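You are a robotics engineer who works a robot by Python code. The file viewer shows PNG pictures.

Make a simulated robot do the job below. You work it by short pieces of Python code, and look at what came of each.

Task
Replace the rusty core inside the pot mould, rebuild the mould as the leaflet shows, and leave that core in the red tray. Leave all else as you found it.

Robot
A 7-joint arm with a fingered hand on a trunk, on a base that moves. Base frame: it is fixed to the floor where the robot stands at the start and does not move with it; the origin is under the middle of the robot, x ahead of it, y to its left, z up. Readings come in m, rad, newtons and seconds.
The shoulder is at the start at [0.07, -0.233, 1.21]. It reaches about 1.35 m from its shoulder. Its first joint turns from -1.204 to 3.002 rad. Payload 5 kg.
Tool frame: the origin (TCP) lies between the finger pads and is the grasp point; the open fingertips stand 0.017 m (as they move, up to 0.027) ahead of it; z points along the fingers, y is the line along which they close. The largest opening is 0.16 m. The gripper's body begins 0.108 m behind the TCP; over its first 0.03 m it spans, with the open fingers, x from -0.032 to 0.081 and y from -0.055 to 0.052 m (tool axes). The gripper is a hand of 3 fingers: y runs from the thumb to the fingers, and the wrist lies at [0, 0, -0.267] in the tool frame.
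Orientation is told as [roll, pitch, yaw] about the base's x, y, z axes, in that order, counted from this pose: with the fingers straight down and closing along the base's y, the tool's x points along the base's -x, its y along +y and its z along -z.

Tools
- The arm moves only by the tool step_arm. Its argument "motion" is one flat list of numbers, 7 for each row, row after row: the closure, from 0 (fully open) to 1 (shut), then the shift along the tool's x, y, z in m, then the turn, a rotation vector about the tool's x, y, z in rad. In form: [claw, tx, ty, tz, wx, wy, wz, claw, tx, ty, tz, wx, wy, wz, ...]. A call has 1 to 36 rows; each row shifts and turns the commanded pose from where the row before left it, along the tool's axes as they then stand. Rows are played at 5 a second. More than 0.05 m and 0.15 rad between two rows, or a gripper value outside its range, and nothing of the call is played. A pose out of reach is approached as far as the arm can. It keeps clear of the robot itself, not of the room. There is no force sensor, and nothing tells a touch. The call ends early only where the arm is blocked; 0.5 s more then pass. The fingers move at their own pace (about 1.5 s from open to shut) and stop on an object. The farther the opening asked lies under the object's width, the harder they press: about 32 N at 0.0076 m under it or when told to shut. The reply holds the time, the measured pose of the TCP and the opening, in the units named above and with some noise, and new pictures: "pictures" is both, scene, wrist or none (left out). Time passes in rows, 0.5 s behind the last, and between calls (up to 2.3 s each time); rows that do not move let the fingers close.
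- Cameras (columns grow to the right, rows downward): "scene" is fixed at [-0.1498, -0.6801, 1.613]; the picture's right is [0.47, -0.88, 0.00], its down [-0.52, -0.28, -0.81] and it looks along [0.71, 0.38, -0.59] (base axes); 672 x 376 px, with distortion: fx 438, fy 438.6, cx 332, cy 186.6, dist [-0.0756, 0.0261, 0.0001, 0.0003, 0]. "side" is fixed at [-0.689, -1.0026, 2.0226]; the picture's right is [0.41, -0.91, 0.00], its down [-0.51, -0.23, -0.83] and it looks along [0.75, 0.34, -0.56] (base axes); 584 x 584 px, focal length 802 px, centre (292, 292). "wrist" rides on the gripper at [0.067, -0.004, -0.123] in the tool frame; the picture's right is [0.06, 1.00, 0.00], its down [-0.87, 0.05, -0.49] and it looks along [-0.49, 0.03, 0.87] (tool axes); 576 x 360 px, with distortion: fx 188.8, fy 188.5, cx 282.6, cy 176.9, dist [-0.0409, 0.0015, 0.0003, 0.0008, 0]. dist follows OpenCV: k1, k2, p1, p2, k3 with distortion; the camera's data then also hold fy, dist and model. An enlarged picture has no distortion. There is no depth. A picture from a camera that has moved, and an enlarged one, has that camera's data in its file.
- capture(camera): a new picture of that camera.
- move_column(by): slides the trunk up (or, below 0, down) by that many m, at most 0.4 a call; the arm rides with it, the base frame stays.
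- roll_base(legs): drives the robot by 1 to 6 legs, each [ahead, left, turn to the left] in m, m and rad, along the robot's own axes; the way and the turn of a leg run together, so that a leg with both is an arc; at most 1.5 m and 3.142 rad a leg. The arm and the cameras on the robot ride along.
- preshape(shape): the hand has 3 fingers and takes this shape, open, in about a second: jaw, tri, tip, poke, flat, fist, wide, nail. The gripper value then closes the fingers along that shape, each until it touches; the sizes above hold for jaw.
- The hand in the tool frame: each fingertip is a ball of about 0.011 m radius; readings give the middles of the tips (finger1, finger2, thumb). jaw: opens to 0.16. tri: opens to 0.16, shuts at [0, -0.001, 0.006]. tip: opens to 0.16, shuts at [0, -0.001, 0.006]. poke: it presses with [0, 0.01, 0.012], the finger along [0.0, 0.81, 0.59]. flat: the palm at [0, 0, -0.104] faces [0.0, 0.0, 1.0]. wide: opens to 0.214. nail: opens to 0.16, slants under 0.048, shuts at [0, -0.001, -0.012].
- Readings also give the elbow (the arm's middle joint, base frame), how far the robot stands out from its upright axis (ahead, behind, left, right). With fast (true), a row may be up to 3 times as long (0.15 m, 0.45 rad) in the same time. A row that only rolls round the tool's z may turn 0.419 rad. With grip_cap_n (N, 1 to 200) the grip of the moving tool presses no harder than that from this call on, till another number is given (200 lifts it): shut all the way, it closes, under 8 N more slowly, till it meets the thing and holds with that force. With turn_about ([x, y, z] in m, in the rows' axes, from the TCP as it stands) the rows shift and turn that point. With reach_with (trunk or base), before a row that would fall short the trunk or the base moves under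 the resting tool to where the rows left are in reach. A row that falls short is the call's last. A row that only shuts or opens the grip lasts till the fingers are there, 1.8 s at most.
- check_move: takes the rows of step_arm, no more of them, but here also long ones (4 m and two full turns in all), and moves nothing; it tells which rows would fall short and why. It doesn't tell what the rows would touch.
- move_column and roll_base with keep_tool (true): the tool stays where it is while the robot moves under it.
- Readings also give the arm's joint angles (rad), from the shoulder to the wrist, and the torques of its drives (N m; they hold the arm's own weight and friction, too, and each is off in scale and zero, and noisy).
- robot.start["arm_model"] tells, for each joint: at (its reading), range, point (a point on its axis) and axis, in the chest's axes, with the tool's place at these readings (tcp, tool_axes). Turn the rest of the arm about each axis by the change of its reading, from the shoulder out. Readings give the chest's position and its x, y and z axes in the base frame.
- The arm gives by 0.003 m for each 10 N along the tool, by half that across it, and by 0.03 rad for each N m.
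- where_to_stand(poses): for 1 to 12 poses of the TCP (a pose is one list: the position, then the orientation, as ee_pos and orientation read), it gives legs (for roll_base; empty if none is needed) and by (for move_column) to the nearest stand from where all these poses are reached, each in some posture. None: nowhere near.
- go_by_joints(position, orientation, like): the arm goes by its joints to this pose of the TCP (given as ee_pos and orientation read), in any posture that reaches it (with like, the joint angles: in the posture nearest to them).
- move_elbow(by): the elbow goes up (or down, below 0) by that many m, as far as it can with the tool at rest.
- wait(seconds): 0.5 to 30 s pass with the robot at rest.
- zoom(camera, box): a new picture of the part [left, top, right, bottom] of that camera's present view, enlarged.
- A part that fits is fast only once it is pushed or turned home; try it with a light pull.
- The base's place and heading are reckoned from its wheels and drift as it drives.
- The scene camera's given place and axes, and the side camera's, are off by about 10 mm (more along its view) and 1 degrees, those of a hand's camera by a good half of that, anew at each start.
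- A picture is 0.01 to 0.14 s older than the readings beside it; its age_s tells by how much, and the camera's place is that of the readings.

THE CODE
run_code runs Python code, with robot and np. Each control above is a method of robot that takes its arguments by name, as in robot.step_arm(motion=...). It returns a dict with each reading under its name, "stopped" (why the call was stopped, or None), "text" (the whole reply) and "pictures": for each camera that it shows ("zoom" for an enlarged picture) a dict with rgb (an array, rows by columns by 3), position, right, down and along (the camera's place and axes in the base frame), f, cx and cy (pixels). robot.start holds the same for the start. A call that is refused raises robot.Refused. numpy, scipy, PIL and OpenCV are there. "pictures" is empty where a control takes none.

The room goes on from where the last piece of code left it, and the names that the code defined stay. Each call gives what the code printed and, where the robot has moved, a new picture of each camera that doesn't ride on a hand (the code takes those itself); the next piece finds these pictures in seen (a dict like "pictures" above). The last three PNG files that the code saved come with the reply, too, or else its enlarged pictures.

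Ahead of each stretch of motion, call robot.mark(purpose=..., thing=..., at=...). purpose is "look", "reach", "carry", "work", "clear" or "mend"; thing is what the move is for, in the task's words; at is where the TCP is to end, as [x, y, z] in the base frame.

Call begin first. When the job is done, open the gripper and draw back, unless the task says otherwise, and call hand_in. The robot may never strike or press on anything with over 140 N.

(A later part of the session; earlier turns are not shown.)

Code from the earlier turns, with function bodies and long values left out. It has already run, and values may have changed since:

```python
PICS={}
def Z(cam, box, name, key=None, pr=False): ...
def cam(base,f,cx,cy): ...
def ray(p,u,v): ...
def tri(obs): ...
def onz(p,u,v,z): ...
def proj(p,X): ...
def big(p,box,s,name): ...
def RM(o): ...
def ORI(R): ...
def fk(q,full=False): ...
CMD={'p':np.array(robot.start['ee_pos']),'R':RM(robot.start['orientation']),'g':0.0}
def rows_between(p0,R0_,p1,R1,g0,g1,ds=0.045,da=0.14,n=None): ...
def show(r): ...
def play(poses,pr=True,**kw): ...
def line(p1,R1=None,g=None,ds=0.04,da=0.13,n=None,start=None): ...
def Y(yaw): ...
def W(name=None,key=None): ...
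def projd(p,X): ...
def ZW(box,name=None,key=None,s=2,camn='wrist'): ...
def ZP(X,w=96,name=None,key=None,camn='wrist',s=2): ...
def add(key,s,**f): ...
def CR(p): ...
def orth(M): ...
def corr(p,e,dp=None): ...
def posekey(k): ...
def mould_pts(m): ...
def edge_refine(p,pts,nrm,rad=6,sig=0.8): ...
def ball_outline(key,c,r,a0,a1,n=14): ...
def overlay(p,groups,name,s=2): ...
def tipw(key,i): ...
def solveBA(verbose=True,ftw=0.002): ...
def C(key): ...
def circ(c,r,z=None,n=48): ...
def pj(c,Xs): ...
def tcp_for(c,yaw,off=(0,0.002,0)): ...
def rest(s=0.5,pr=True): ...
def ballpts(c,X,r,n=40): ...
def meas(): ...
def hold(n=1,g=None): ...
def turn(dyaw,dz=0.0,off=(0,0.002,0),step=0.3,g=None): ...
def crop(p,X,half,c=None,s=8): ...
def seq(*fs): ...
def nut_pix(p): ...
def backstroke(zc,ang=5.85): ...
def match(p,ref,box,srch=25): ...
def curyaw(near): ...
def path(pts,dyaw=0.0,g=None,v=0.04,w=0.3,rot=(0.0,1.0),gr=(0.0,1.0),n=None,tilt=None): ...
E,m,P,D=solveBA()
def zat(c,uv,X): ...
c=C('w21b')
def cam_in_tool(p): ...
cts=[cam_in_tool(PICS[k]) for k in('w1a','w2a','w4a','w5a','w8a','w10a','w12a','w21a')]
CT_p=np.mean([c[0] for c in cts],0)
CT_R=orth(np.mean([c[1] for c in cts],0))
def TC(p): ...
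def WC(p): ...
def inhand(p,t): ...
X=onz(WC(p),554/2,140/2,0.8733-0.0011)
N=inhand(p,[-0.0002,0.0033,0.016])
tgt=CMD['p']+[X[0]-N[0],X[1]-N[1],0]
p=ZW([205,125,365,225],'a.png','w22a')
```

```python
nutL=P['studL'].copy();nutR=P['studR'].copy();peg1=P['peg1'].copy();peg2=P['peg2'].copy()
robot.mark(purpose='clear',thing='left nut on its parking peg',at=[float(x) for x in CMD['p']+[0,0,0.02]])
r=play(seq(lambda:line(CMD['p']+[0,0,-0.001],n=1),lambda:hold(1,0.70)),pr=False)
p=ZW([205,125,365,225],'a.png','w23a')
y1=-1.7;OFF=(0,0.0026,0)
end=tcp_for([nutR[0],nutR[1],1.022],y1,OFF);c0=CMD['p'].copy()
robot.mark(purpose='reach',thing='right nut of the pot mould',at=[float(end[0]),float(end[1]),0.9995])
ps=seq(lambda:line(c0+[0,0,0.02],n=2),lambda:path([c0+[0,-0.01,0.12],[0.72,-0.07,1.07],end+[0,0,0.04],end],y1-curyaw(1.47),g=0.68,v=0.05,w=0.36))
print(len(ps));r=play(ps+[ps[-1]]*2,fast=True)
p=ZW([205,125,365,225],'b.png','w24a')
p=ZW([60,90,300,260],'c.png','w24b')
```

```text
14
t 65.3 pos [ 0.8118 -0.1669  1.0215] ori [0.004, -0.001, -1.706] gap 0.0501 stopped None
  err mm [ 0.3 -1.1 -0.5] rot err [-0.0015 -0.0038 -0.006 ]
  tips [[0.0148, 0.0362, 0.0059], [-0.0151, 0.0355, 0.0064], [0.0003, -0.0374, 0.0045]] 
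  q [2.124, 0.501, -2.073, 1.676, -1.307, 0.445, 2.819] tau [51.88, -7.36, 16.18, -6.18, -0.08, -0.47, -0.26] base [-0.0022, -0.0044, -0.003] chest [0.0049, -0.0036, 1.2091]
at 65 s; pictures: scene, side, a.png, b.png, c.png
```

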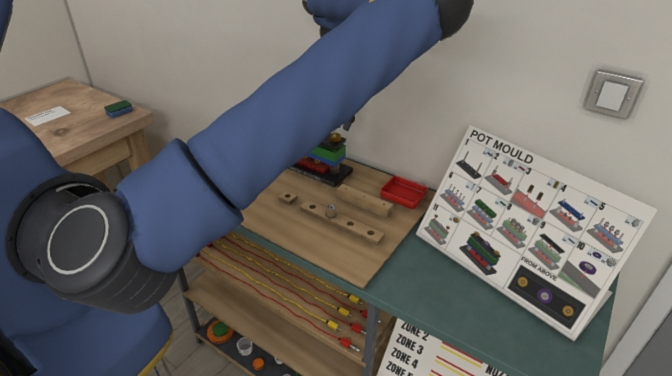

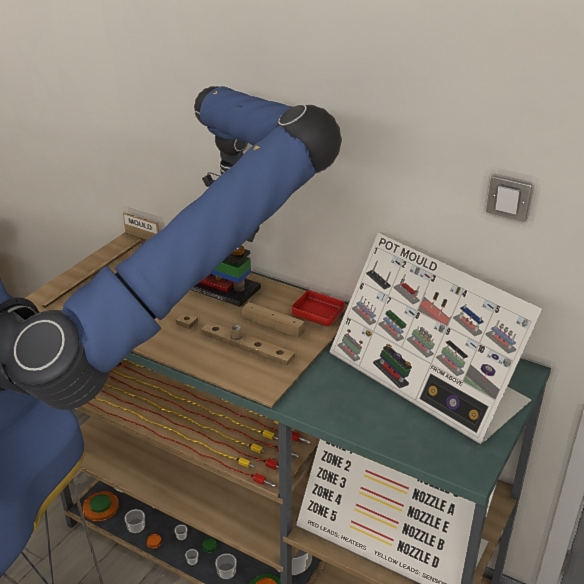

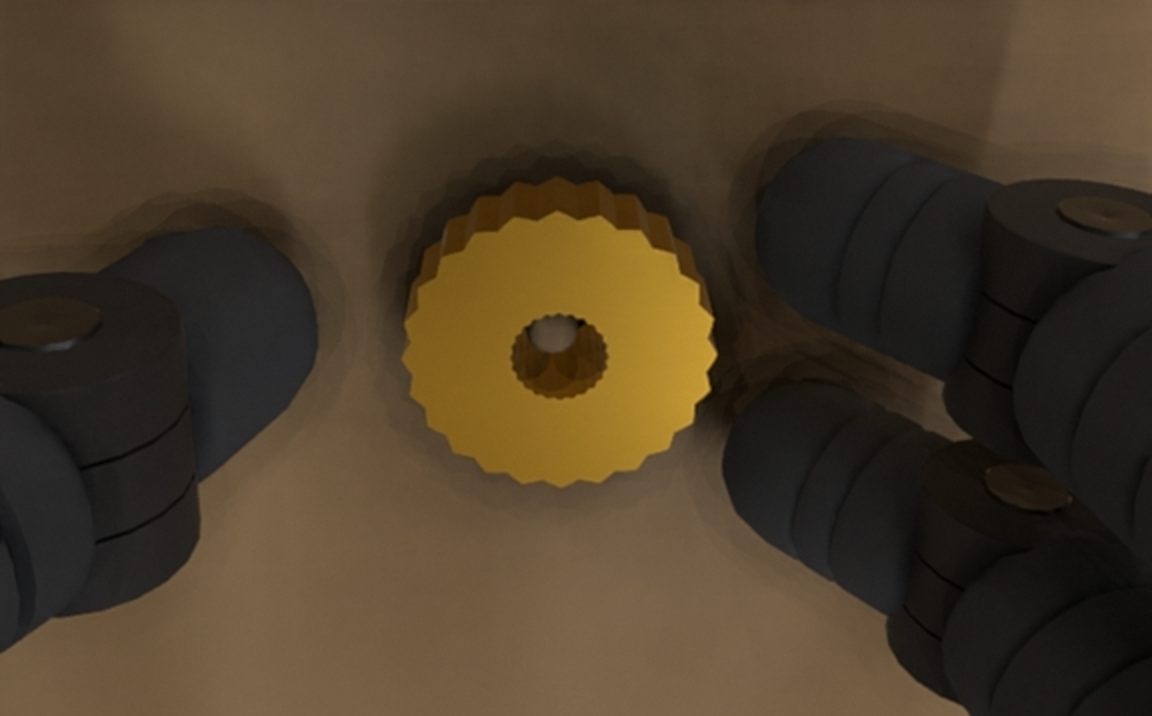

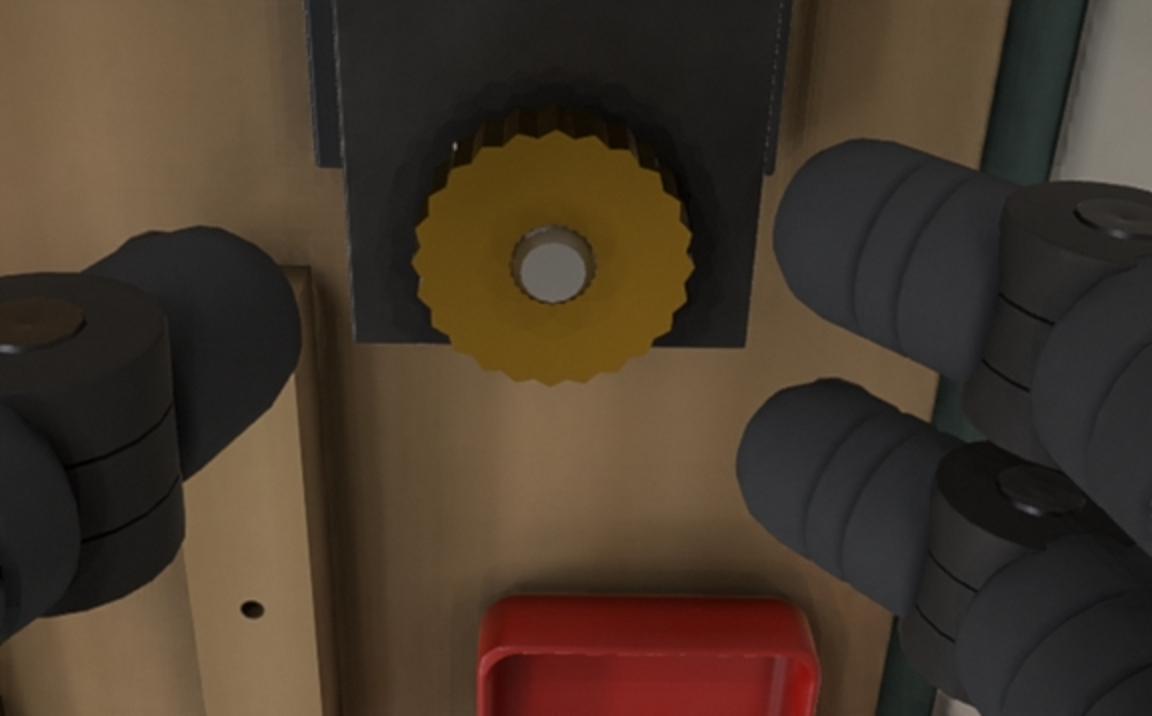

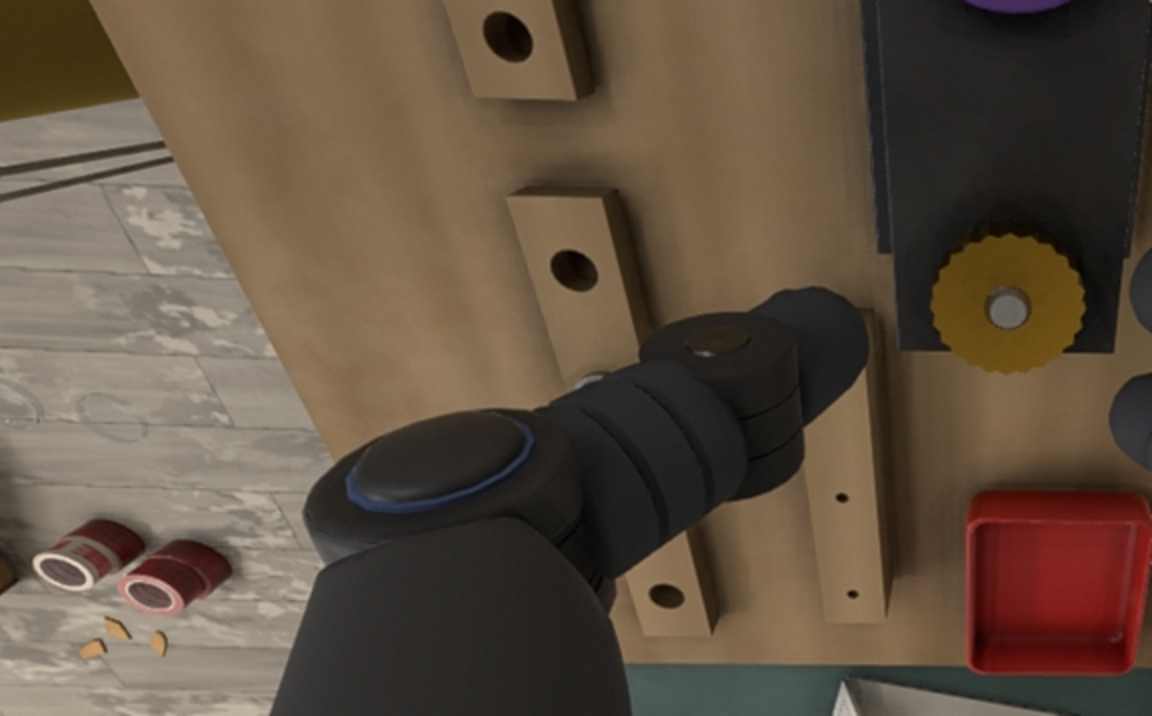

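```python
p=PICS['w24a'];X=onz(WC(p),552/2,270/2,nutR[2]);N=inhand(p,[0,0.0028,0.022]);print(X,(X-N)*1000)
add('w24a',2,studR=(552,270),tp_fr=(355,342),tp_br=(745,348),pin2=(252,609))
add('w24b',2,blk=(508,37),hole1=(574,270),hole4=(666,596),pin2=(842,497),pin3=(853,594),studR=(1009,310))
OFF=(0,0.0028,0)
tgt=CMD['p']+[(X-N)[0]*0.7,(X-N)[1]*0.7,0];tgt[2]=0.9998
r=play(line(tgt,n=3)+[(tgt,CMD['R'],CMD['g'])])
p=ZW([205,125,365,225],'a.png','w25a');print(nut_pix(p), CMD['p']+CMD['R']@OFF)
```

```text
[ 0.8139 -0.1662  0.9995] [-0.7518  1.0913  0.008 ]
t 66.3 pos [ 0.8102 -0.1651  1.0009] ori [0.004, -0.001, -1.704] gap 0.0501 stopped None
  err mm [-0.8 -0.   1.1] rot err [-0.0015 -0.0038 -0.004 ]
  tips [[0.0148, 0.0362, 0.0059], [-0.0151, 0.0355, 0.0064], [0.0003, -0.0374, 0.0045]] 
  q [2.105, 0.501, -2.084, 1.686, -1.283, 0.422, 2.833] tau [53.08, -7.28, 16.07, -6.14, -0.01, -0.36, -0.25] base [-0.0022, -0.0044, -0.003] chest [0.0053, -0.0037, 1.2092]
[560.6087 357.288 ] [ 0.8138 -0.1654  0.9998]
at 66 s; pictures: scene, side, a.png
```

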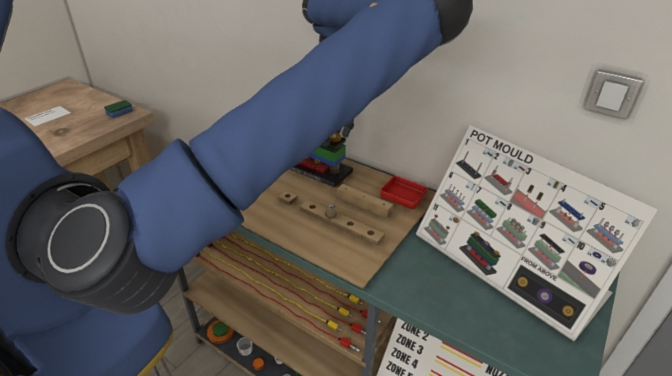

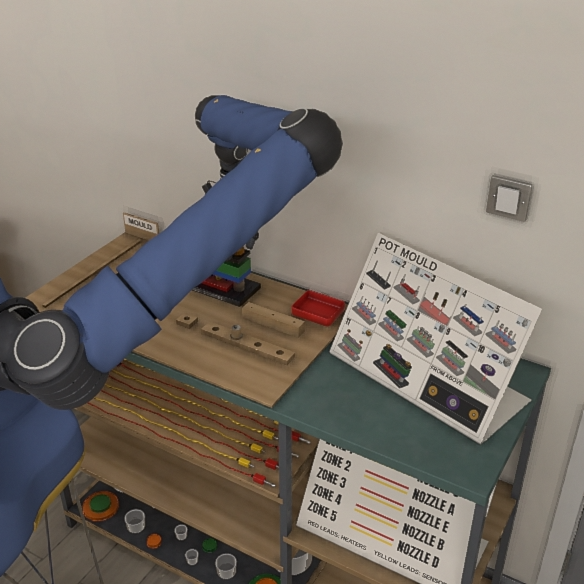

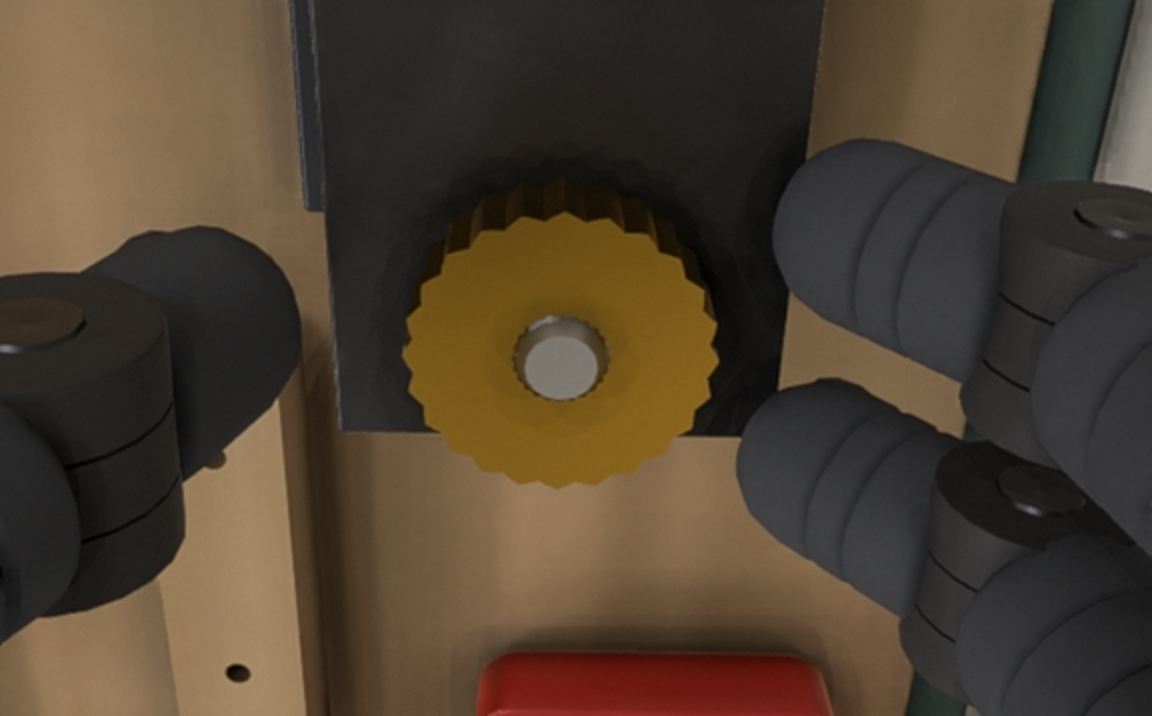

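```python
robot.mark(purpose='work',thing='right nut of the pot mould',at=[0.812,-0.166,1.006])
PITCH=0.0015/(2*np.pi);A=5.5
for i in range(2):
    r=play(seq(lambda:hold(1,1.0),lambda:turn(A,A*PITCH,OFF,step=0.395)),pr=False)
    p=ZW([205,125,365,225],'a.png');print('end',nut_pix(p),r['ee_pos'],r['joint angles'],r['joint torques'],r['stopped'])
    p=ZW([275,100,345,150],'b.png','scR%d'%i,camn='scene')
    if r['stopped']:break
    r=play(seq(lambda:hold(1,0.73),lambda:turn(-A,0,OFF,step=0.395)),pr=False)
    p=ZW([205,125,365,225],'c.png');print('regrip',nut_pix(p),r['ee_pos'],r['joint angles'],r['stopped'])
    if r['stopped'] or np.abs(nut_pix(p)-[560,357]).max()>20:break
```

```text
end [556.4313 358.3206] [0.8126, -0.1641, 1.0019] [2.365, 0.298, -2.566, 1.744, -0.759, 0.621, -2.484] [50.31, -6.09, 12.38, -7.11, -0.41, 1.2, -0.31] None
regrip [561.5821 361.4   ] [0.8098, -0.1653, 1.0015] [1.997, 0.539, -1.906, 1.663, -1.431, 0.344, 2.791] None
end [555.1824 358.4111] [0.8122, -0.1641, 1.0026] [2.365, 0.297, -2.564, 1.742, -0.764, 0.625, -2.484] [51.08, -4.98, 12.36, -7.62, -0.04, 0.81, -0.17] None
regrip [564.6132 358.332 ] [0.8095, -0.1652, 1.0038] [1.993, 0.541, -1.901, 1.663, -1.436, 0.344, 2.789] None
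at 85 s; pictures: scene, side, a.png, b.png, c.png
```

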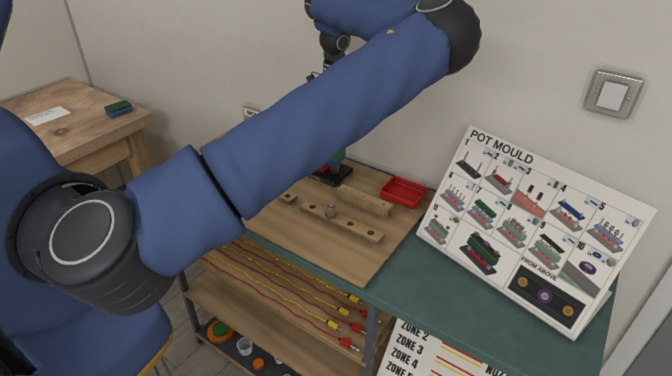

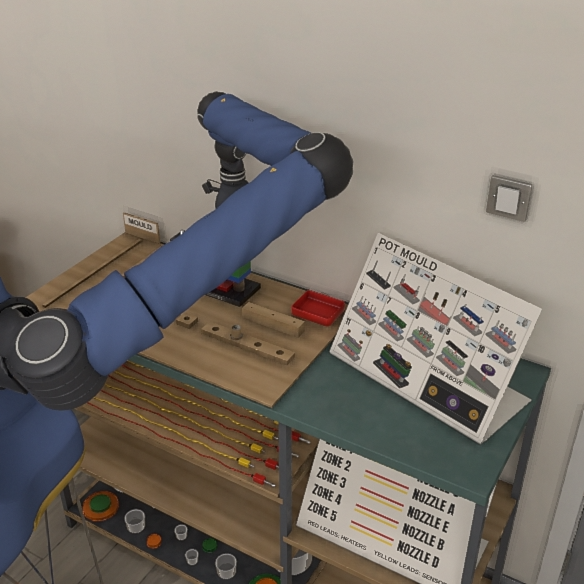

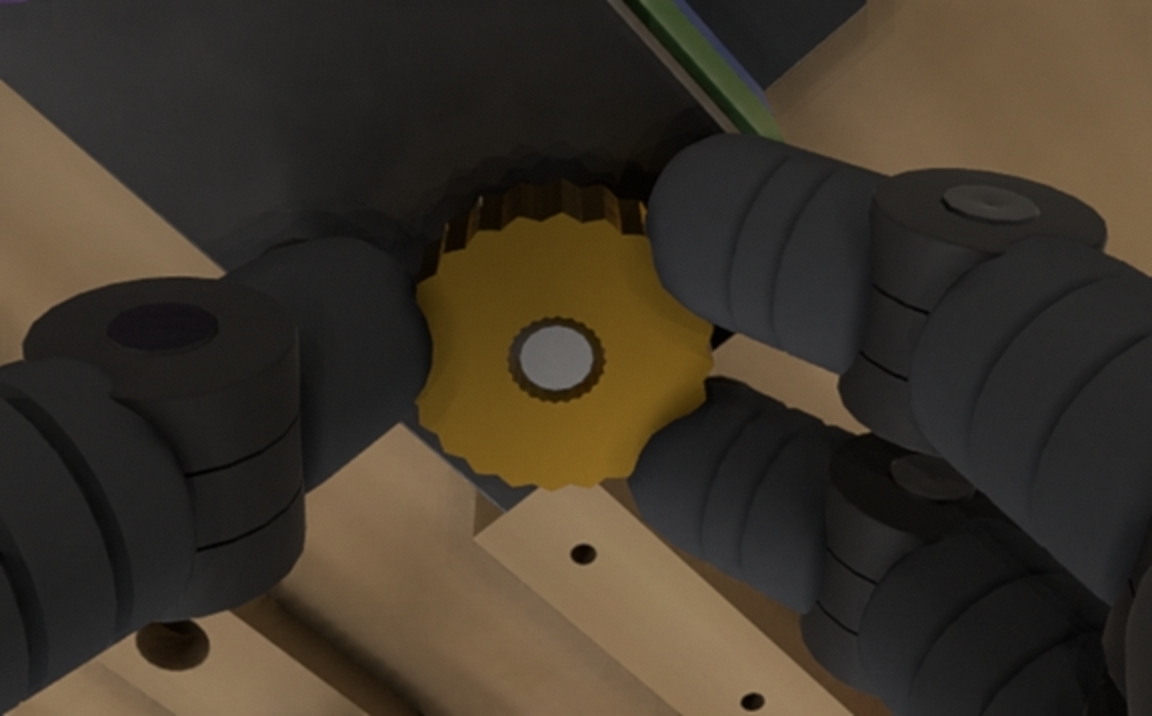

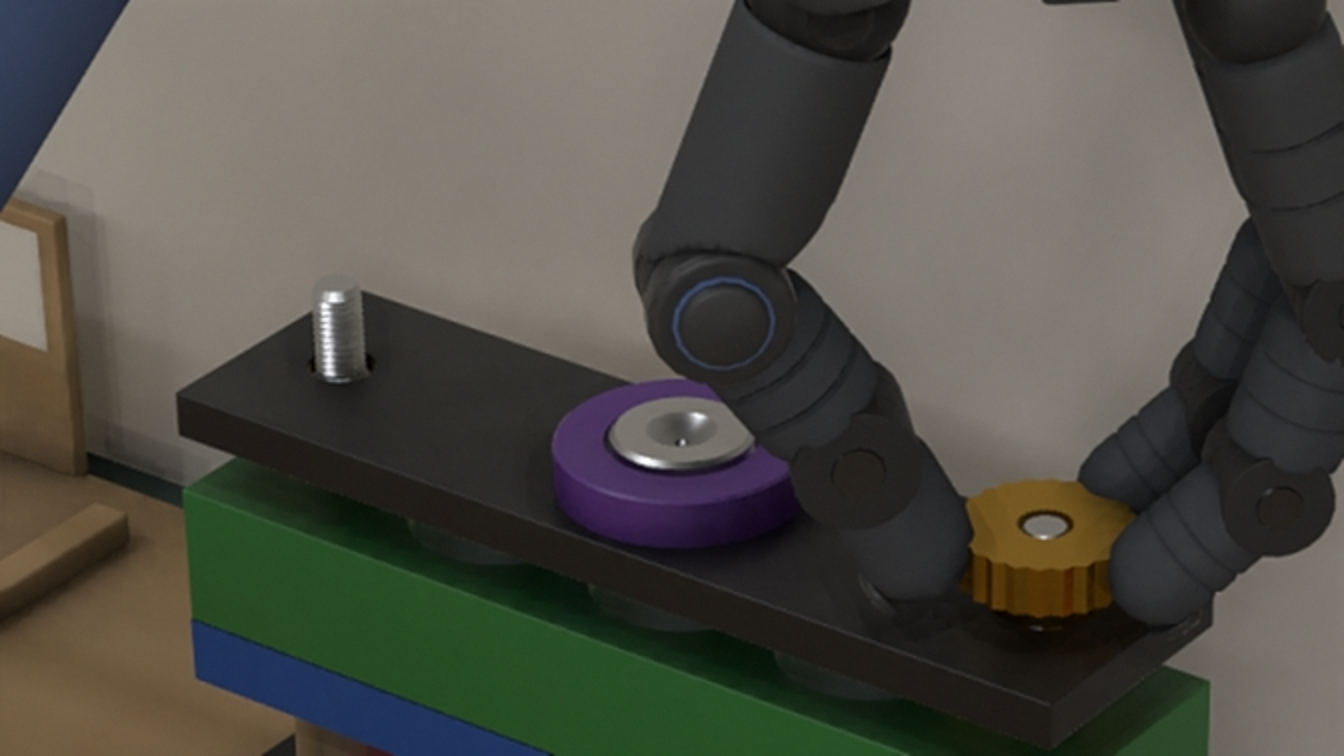

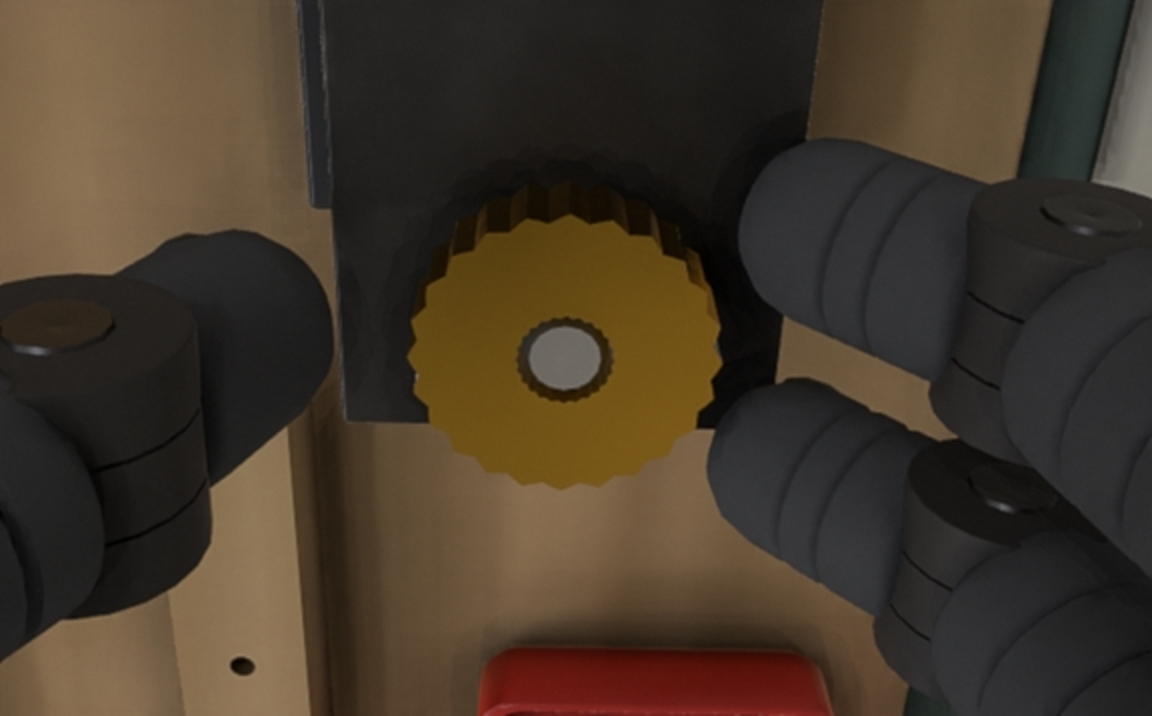

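```python
A=5.8
for i in range(2,4):
    r=play(seq(lambda:hold(1,1.0),lambda:turn(A,A*PITCH,OFF,step=0.395)),pr=False)
    p=ZW([205,125,365,225],'a.png');print('end',nut_pix(p),r['ee_pos'],r['joint angles'],r['joint torques'],r['stopped'])
    p=ZW([275,100,345,150],'b.png','scR%d'%i,camn='scene')
    assert not r['stopped']
    r=play(seq(lambda:hold(1,0.73),lambda:turn(-A,0,OFF,step=0.395)),pr=False)
    p=ZW([205,125,365,225],'c.png');print('regrip',nut_pix(p),r['ee_pos'],r['joint angles'],r['stopped'])
    assert not r['stopped'] and np.abs(nut_pix(p)-[560,357]).max()<20
r=play(seq(lambda:hold(1,1.0),lambda:turn(2.34,0.001,OFF,step=0.39),lambda:turn(1.17,0.005,OFF,step=0.39)))
p=ZW([205,125,365,225],'a.png','w26a')
p=ZW([275,100,345,150],'c.png','scR4',camn='scene')
```

```text
end [560.6049 367.3431] [0.8123, -0.164, 1.0038] [2.367, 0.304, -2.56, 1.745, -0.764, 0.621, -2.782] [52.62, -5.11, 10.76, -8.63, -1.05, 0.03, -0.11] None
regrip [553.5563 357.6173] [0.8102, -0.1652, 1.0038] [2.005, 0.539, -1.916, 1.667, -1.419, 0.346, 2.8] None
end [555.9471 361.6825] [0.8133, -0.1622, 1.0062] [2.368, 0.297, -2.564, 1.745, -0.764, 0.621, -2.779] [50.85, -5.1, 11.66, -8.76, -0.88, 0.31, -0.1] None
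regrip [565.4592 353.1808] [0.8104, -0.1651, 1.0054] [2.011, 0.539, -1.916, 1.665, -1.422, 0.356, 2.791] None
Traceback (most recent call last):
  File "code43", line 11, in <module>
    r=play(seq(lambda:hold(1,1.0),lambda:turn(2.34,0.001,OFF,step=0.39),lambda:turn(1.17,0.005,OFF,step=0.39)))
  File "code10", line 16, in play
    r=robot.step_arm(motion=[float(x) for x in np.ravel(rows)],**kw)
Refused: row 8 steps farther than a row can; nothing moved
at 104 s; pictures: scene, side, a.png, b.png, c.png
```

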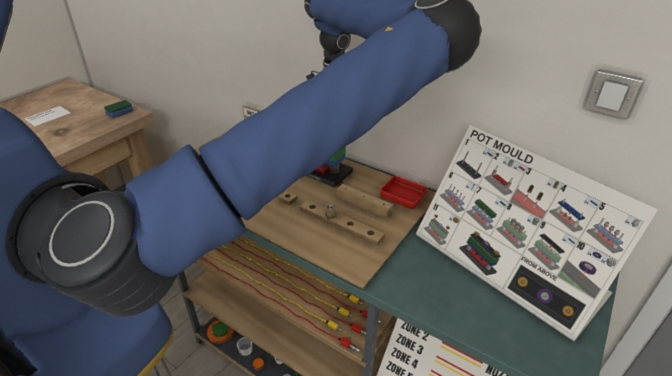

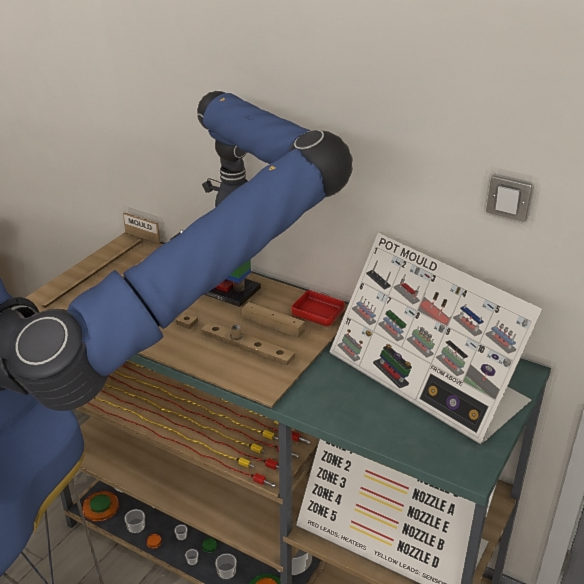

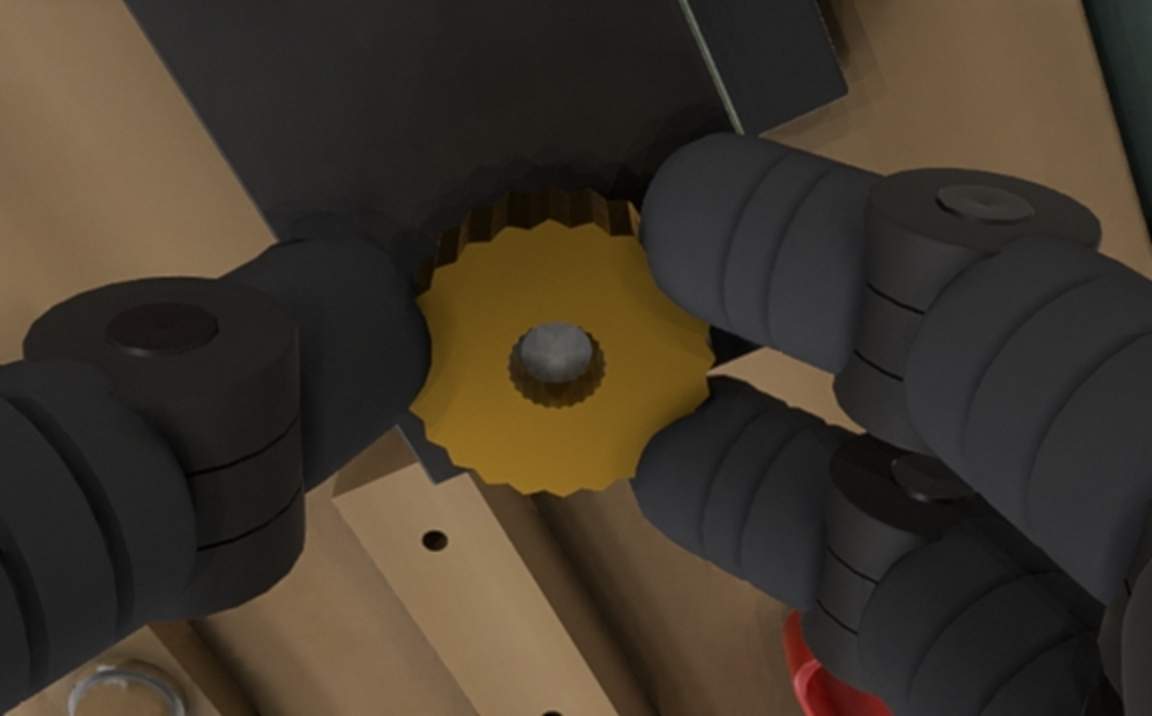

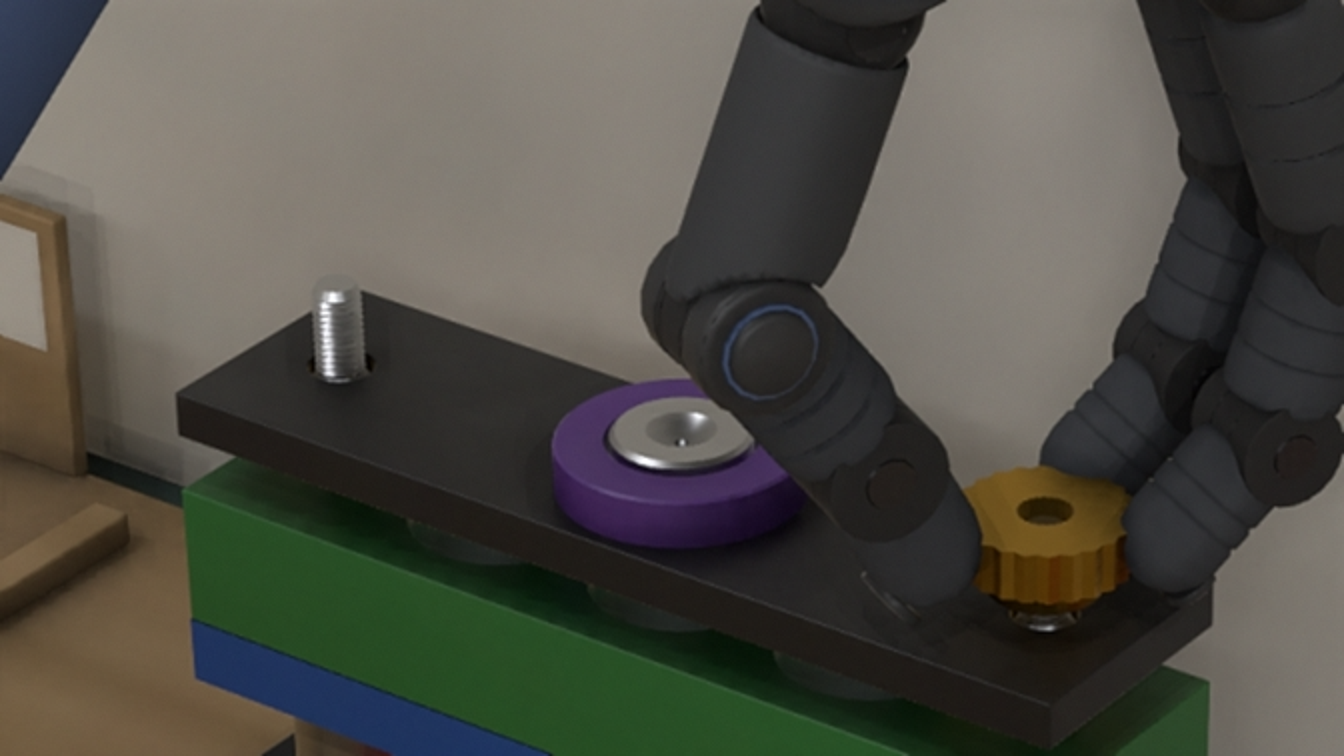

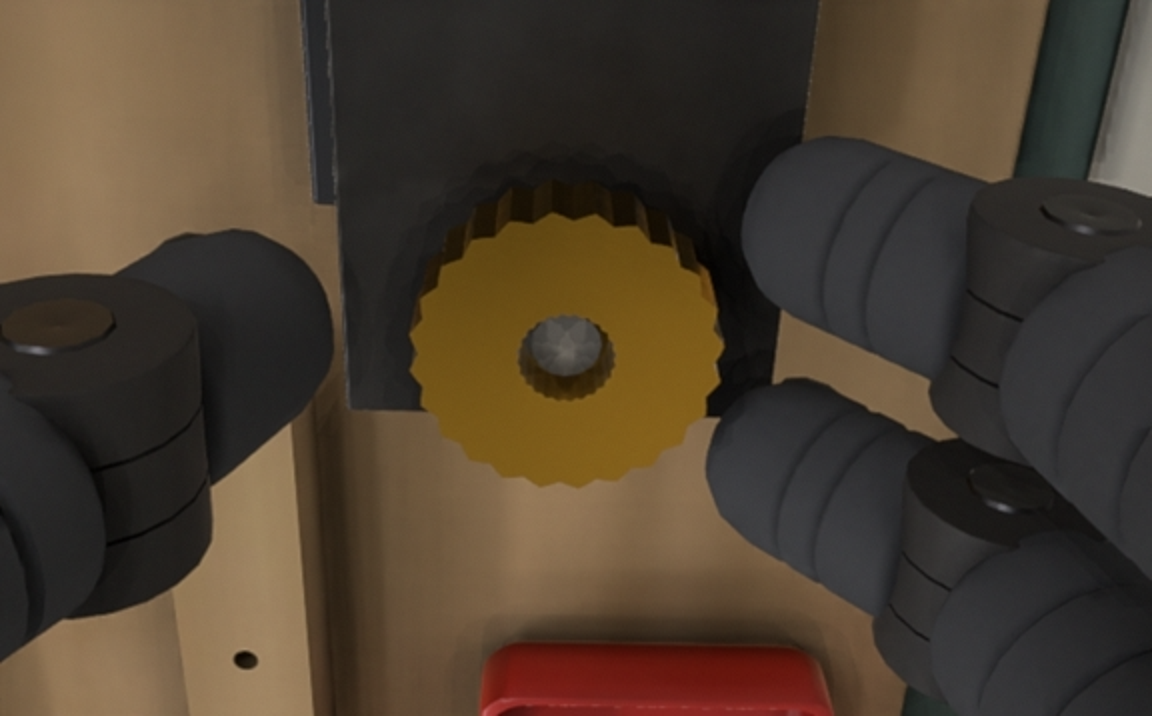

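```python
r=play(seq(lambda:hold(1,1.0),lambda:turn(3.51,0.006,OFF,step=0.39)))
p=ZW([205,125,365,225],'a.png','w26a')
p=ZW([275,100,345,150],'c.png','scR4',camn='scene')
```

```text
t 107.2 pos [ 0.8161 -0.1657  1.0122] ori [-0.001, -0.001, 1.814] gap 0.0255 stopped None
  err mm [-0.4 -0.9  1. ] rot err [ 0.0012 -0.0007  0.004 ]
  tips [[0.0149, 0.022, 0.0063], [-0.0146, 0.0217, 0.0065], [0.0002, -0.0231, 0.0037]] 
  q [2.272, 0.396, -2.363, 1.7, -1.016, 0.569, -0.607] tau [52.78, -7.22, 15.18, -7.61, 0.63, -0.22, -0.11] base [-0.0022, -0.0044, -0.003] chest [0.0056, -0.0042, 1.2095]
at 107 s; pictures: scene, side, a.png, c.png
```

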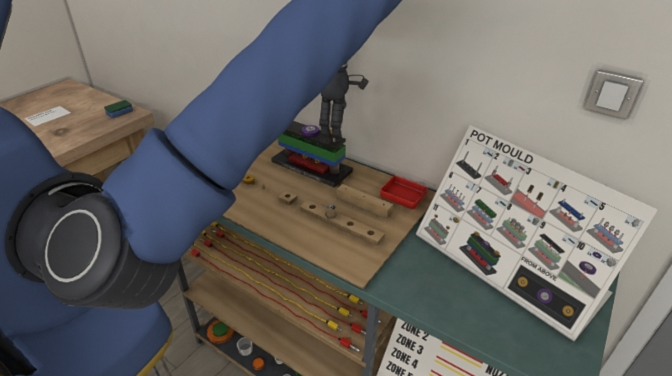

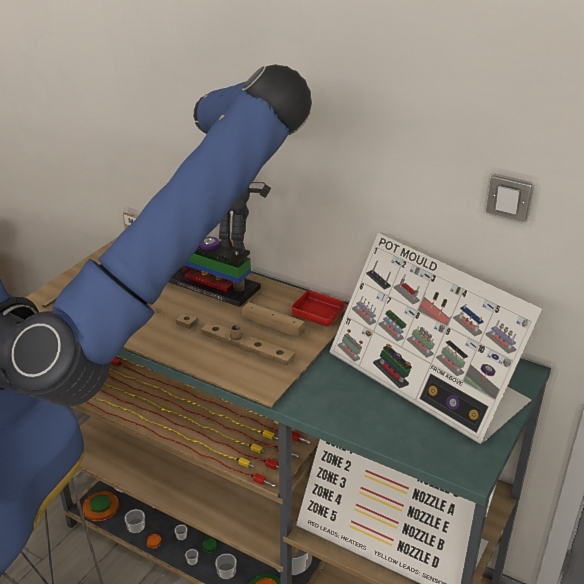

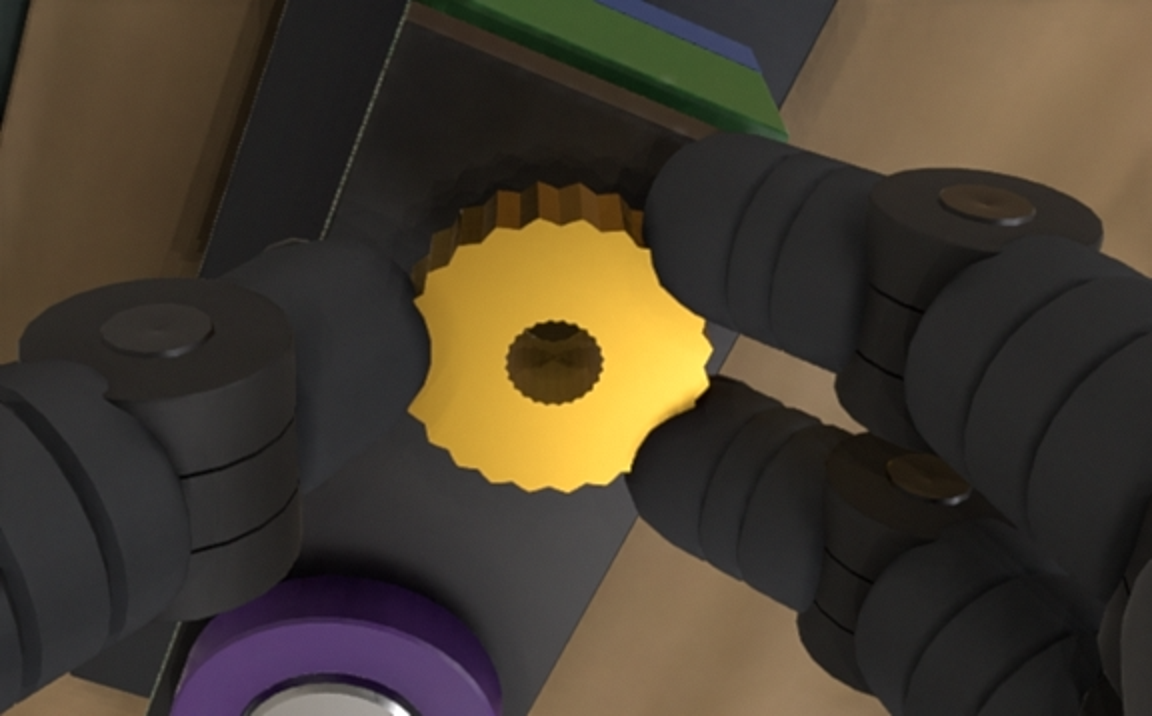

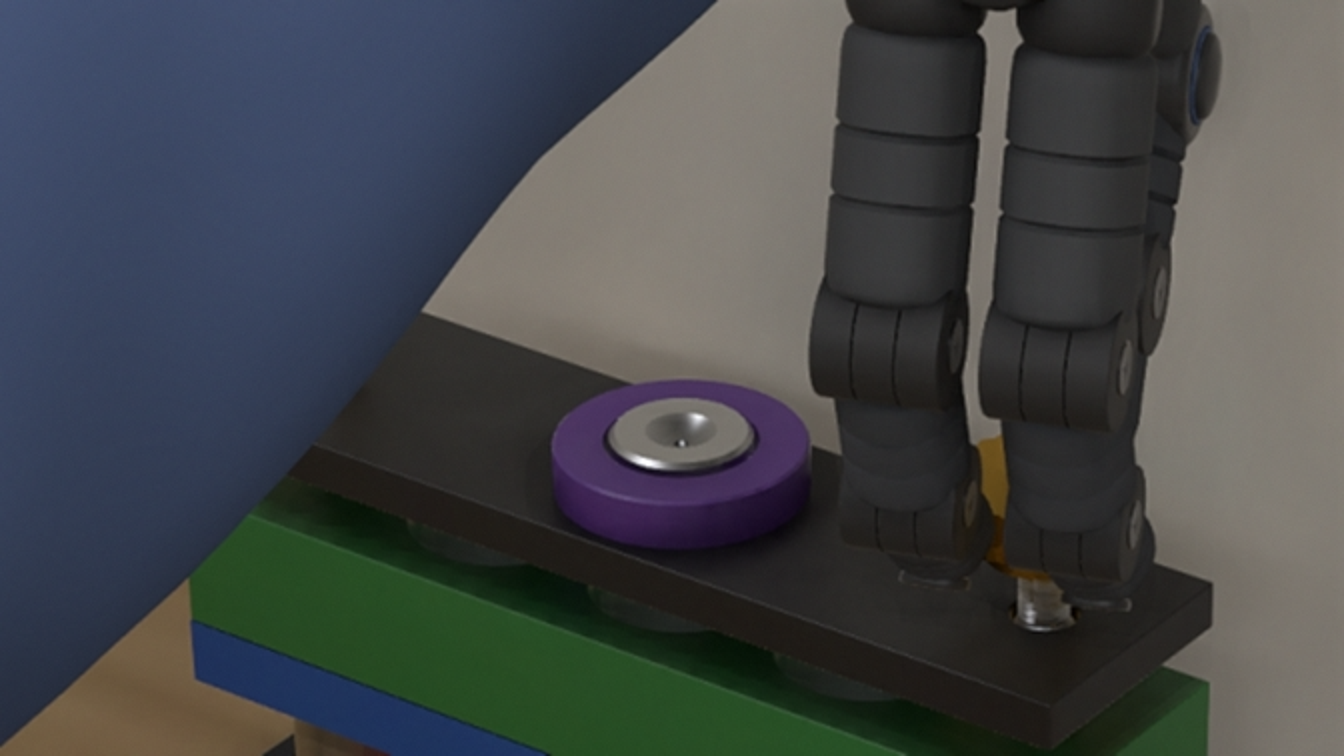

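```python
psi=m[2];YAW=psi+np.pi/2
end=tcp_for([peg2[0],peg2[1]+0.001,0.94],YAW,(0,0.0022,0));c0=CMD['p'].copy()
robot.mark(purpose='carry',thing='right nut to its parking peg',at=[float(end[0]),float(end[1]),0.879])
ps=seq(lambda:line(c0+[0,0,0.016],n=2),lambda:path([c0+[0,0,0.05],end+[0,0,0.11],end],YAW-curyaw(1.8),v=0.045,w=0.14))
r=play(ps+[ps[-1]]*2)
p=ZW([205,125,365,225],'a.png','w27a');print(nut_pix(p))
p=ZW([0,0,200,200],'b.png','w27b')
```

```text
t 110.0 pos [ 0.6621 -0.0174  0.9397] ori [-0.006, -0.003, 1.462] gap 0.0256 stopped None
  err mm [ 0.8  0.6 -0.3] rot err [ 0.0023 -0.0063 -0.0018]
  tips [[0.0151, 0.0206, 0.0065], [-0.0146, 0.0217, 0.0065], [0.0002, -0.0231, 0.0037]] 
  q [2.1, 0.358, -2.051, 2.012, -1.114, 0.316, 0.15] tau [48.85, -2.41, 15.68, -5.01, -0.1, -0.38, -0.21] base [-0.0022, -0.0044, -0.003] chest [0.0048, -0.0031, 1.2087]
[551.1419 332.9097]
at 110 s; pictures: scene, side, a.png, b.png
```

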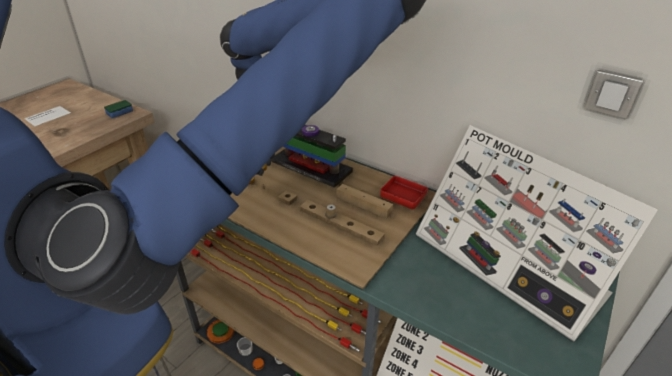

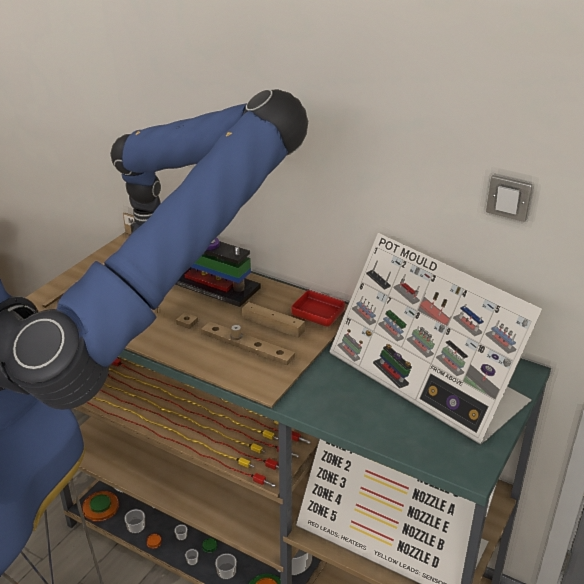

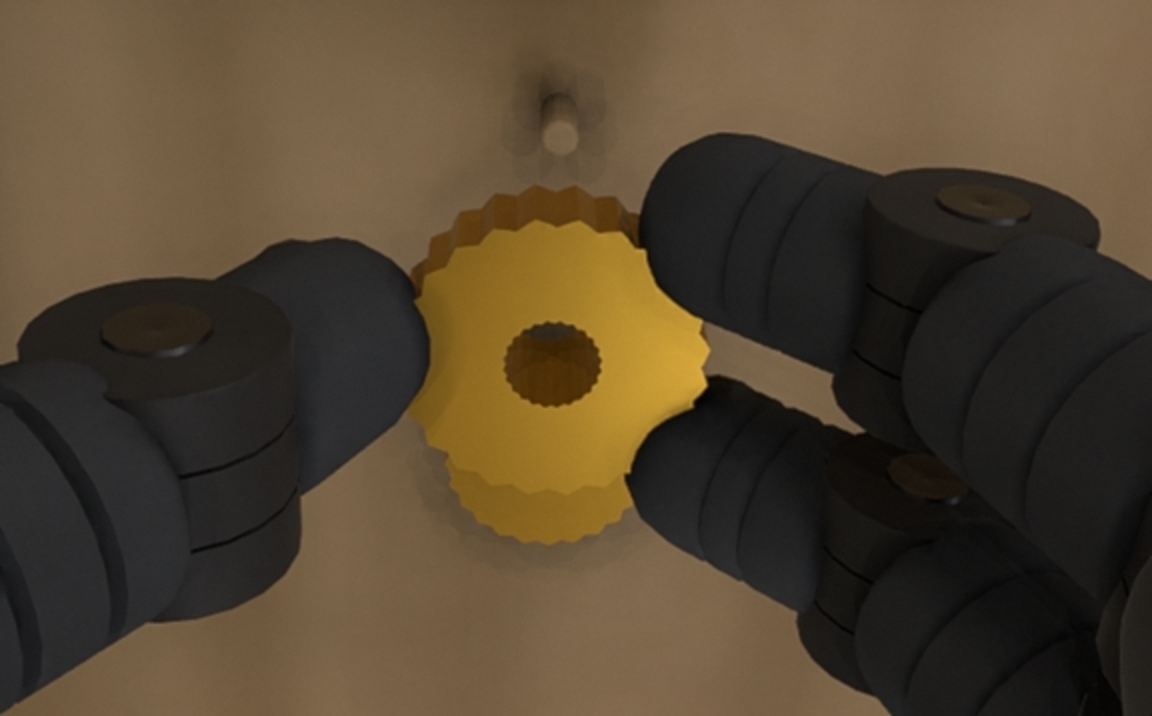

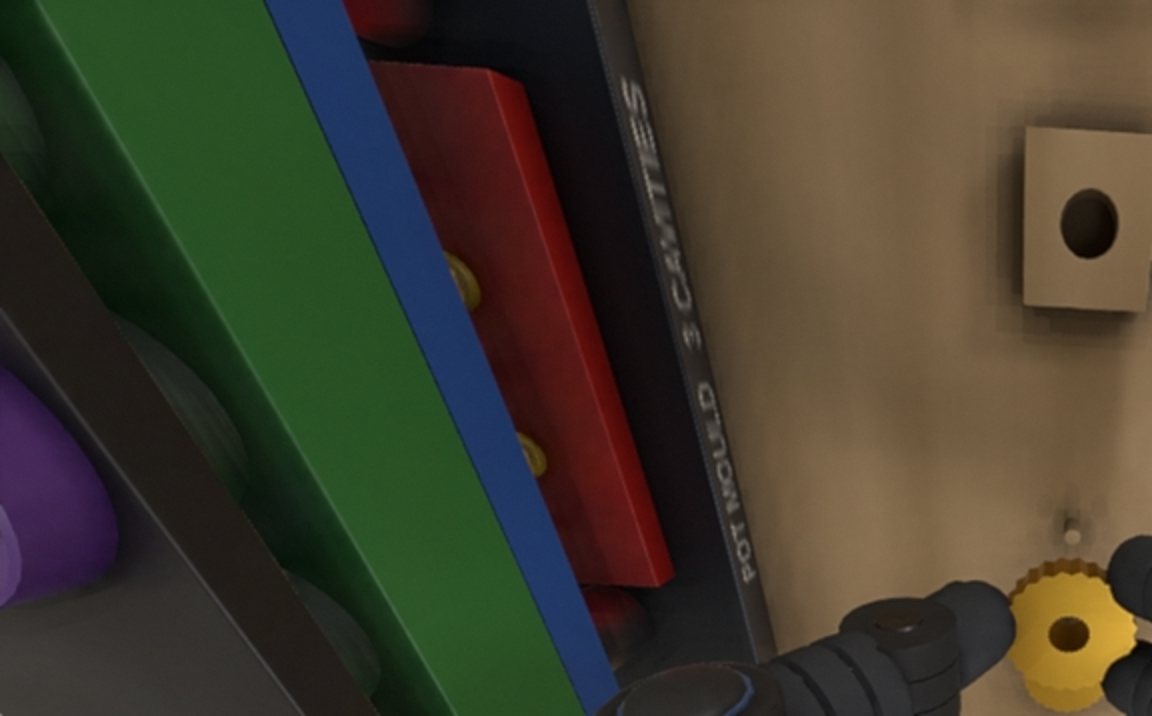

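```python
p=PICS['w27a']
nt=onz(TC(p),552/2,364/2,0.0);X=onz(WC(p),560/2,137/2,0.8735);N=inhand(p,[nt[0],nt[1],0.016]);print(nt,X,(X-N)*1000)
add('w27a',2,peg2=(560,137));add('w27b',2,blk=(1089,223))
tgt=CMD['p']+[X[0]-N[0],X[1]-N[1],0];tgt[2]=0.879
r=play(seq(lambda:line(tgt+[0,0,0.022],n=3),lambda:line(tgt,n=3),lambda:hold(1)))
p=ZW([205,125,365,225],'a.png','w28a')
```

```text
[-0.      0.0019  0.    ] [ 0.6591 -0.0194  0.8735] [ -1.1608  -2.2904 -50.1889]
t 111.7 pos [ 0.6601 -0.0196  0.8788] ori [-0.005, 0.001, 1.461] gap 0.0256 stopped None
  err mm [-0.1  0.7 -0.2] rot err [-0.0015 -0.0049 -0.0028]
  tips [[0.0151, 0.0206, 0.0065], [-0.0146, 0.0217, 0.0065], [0.0002, -0.0231, 0.0037]] 
  q [2.028, 0.347, -2.094, 2.014, -1.073, 0.23, 0.154] tau [51.39, -2.43, 15.96, -2.64, -0.17, -0.23, -0.12] base [-0.0022, -0.0044, -0.003] chest [0.0054, -0.0028, 1.2089]
at 112 s; pictures: scene, side, a.png
```

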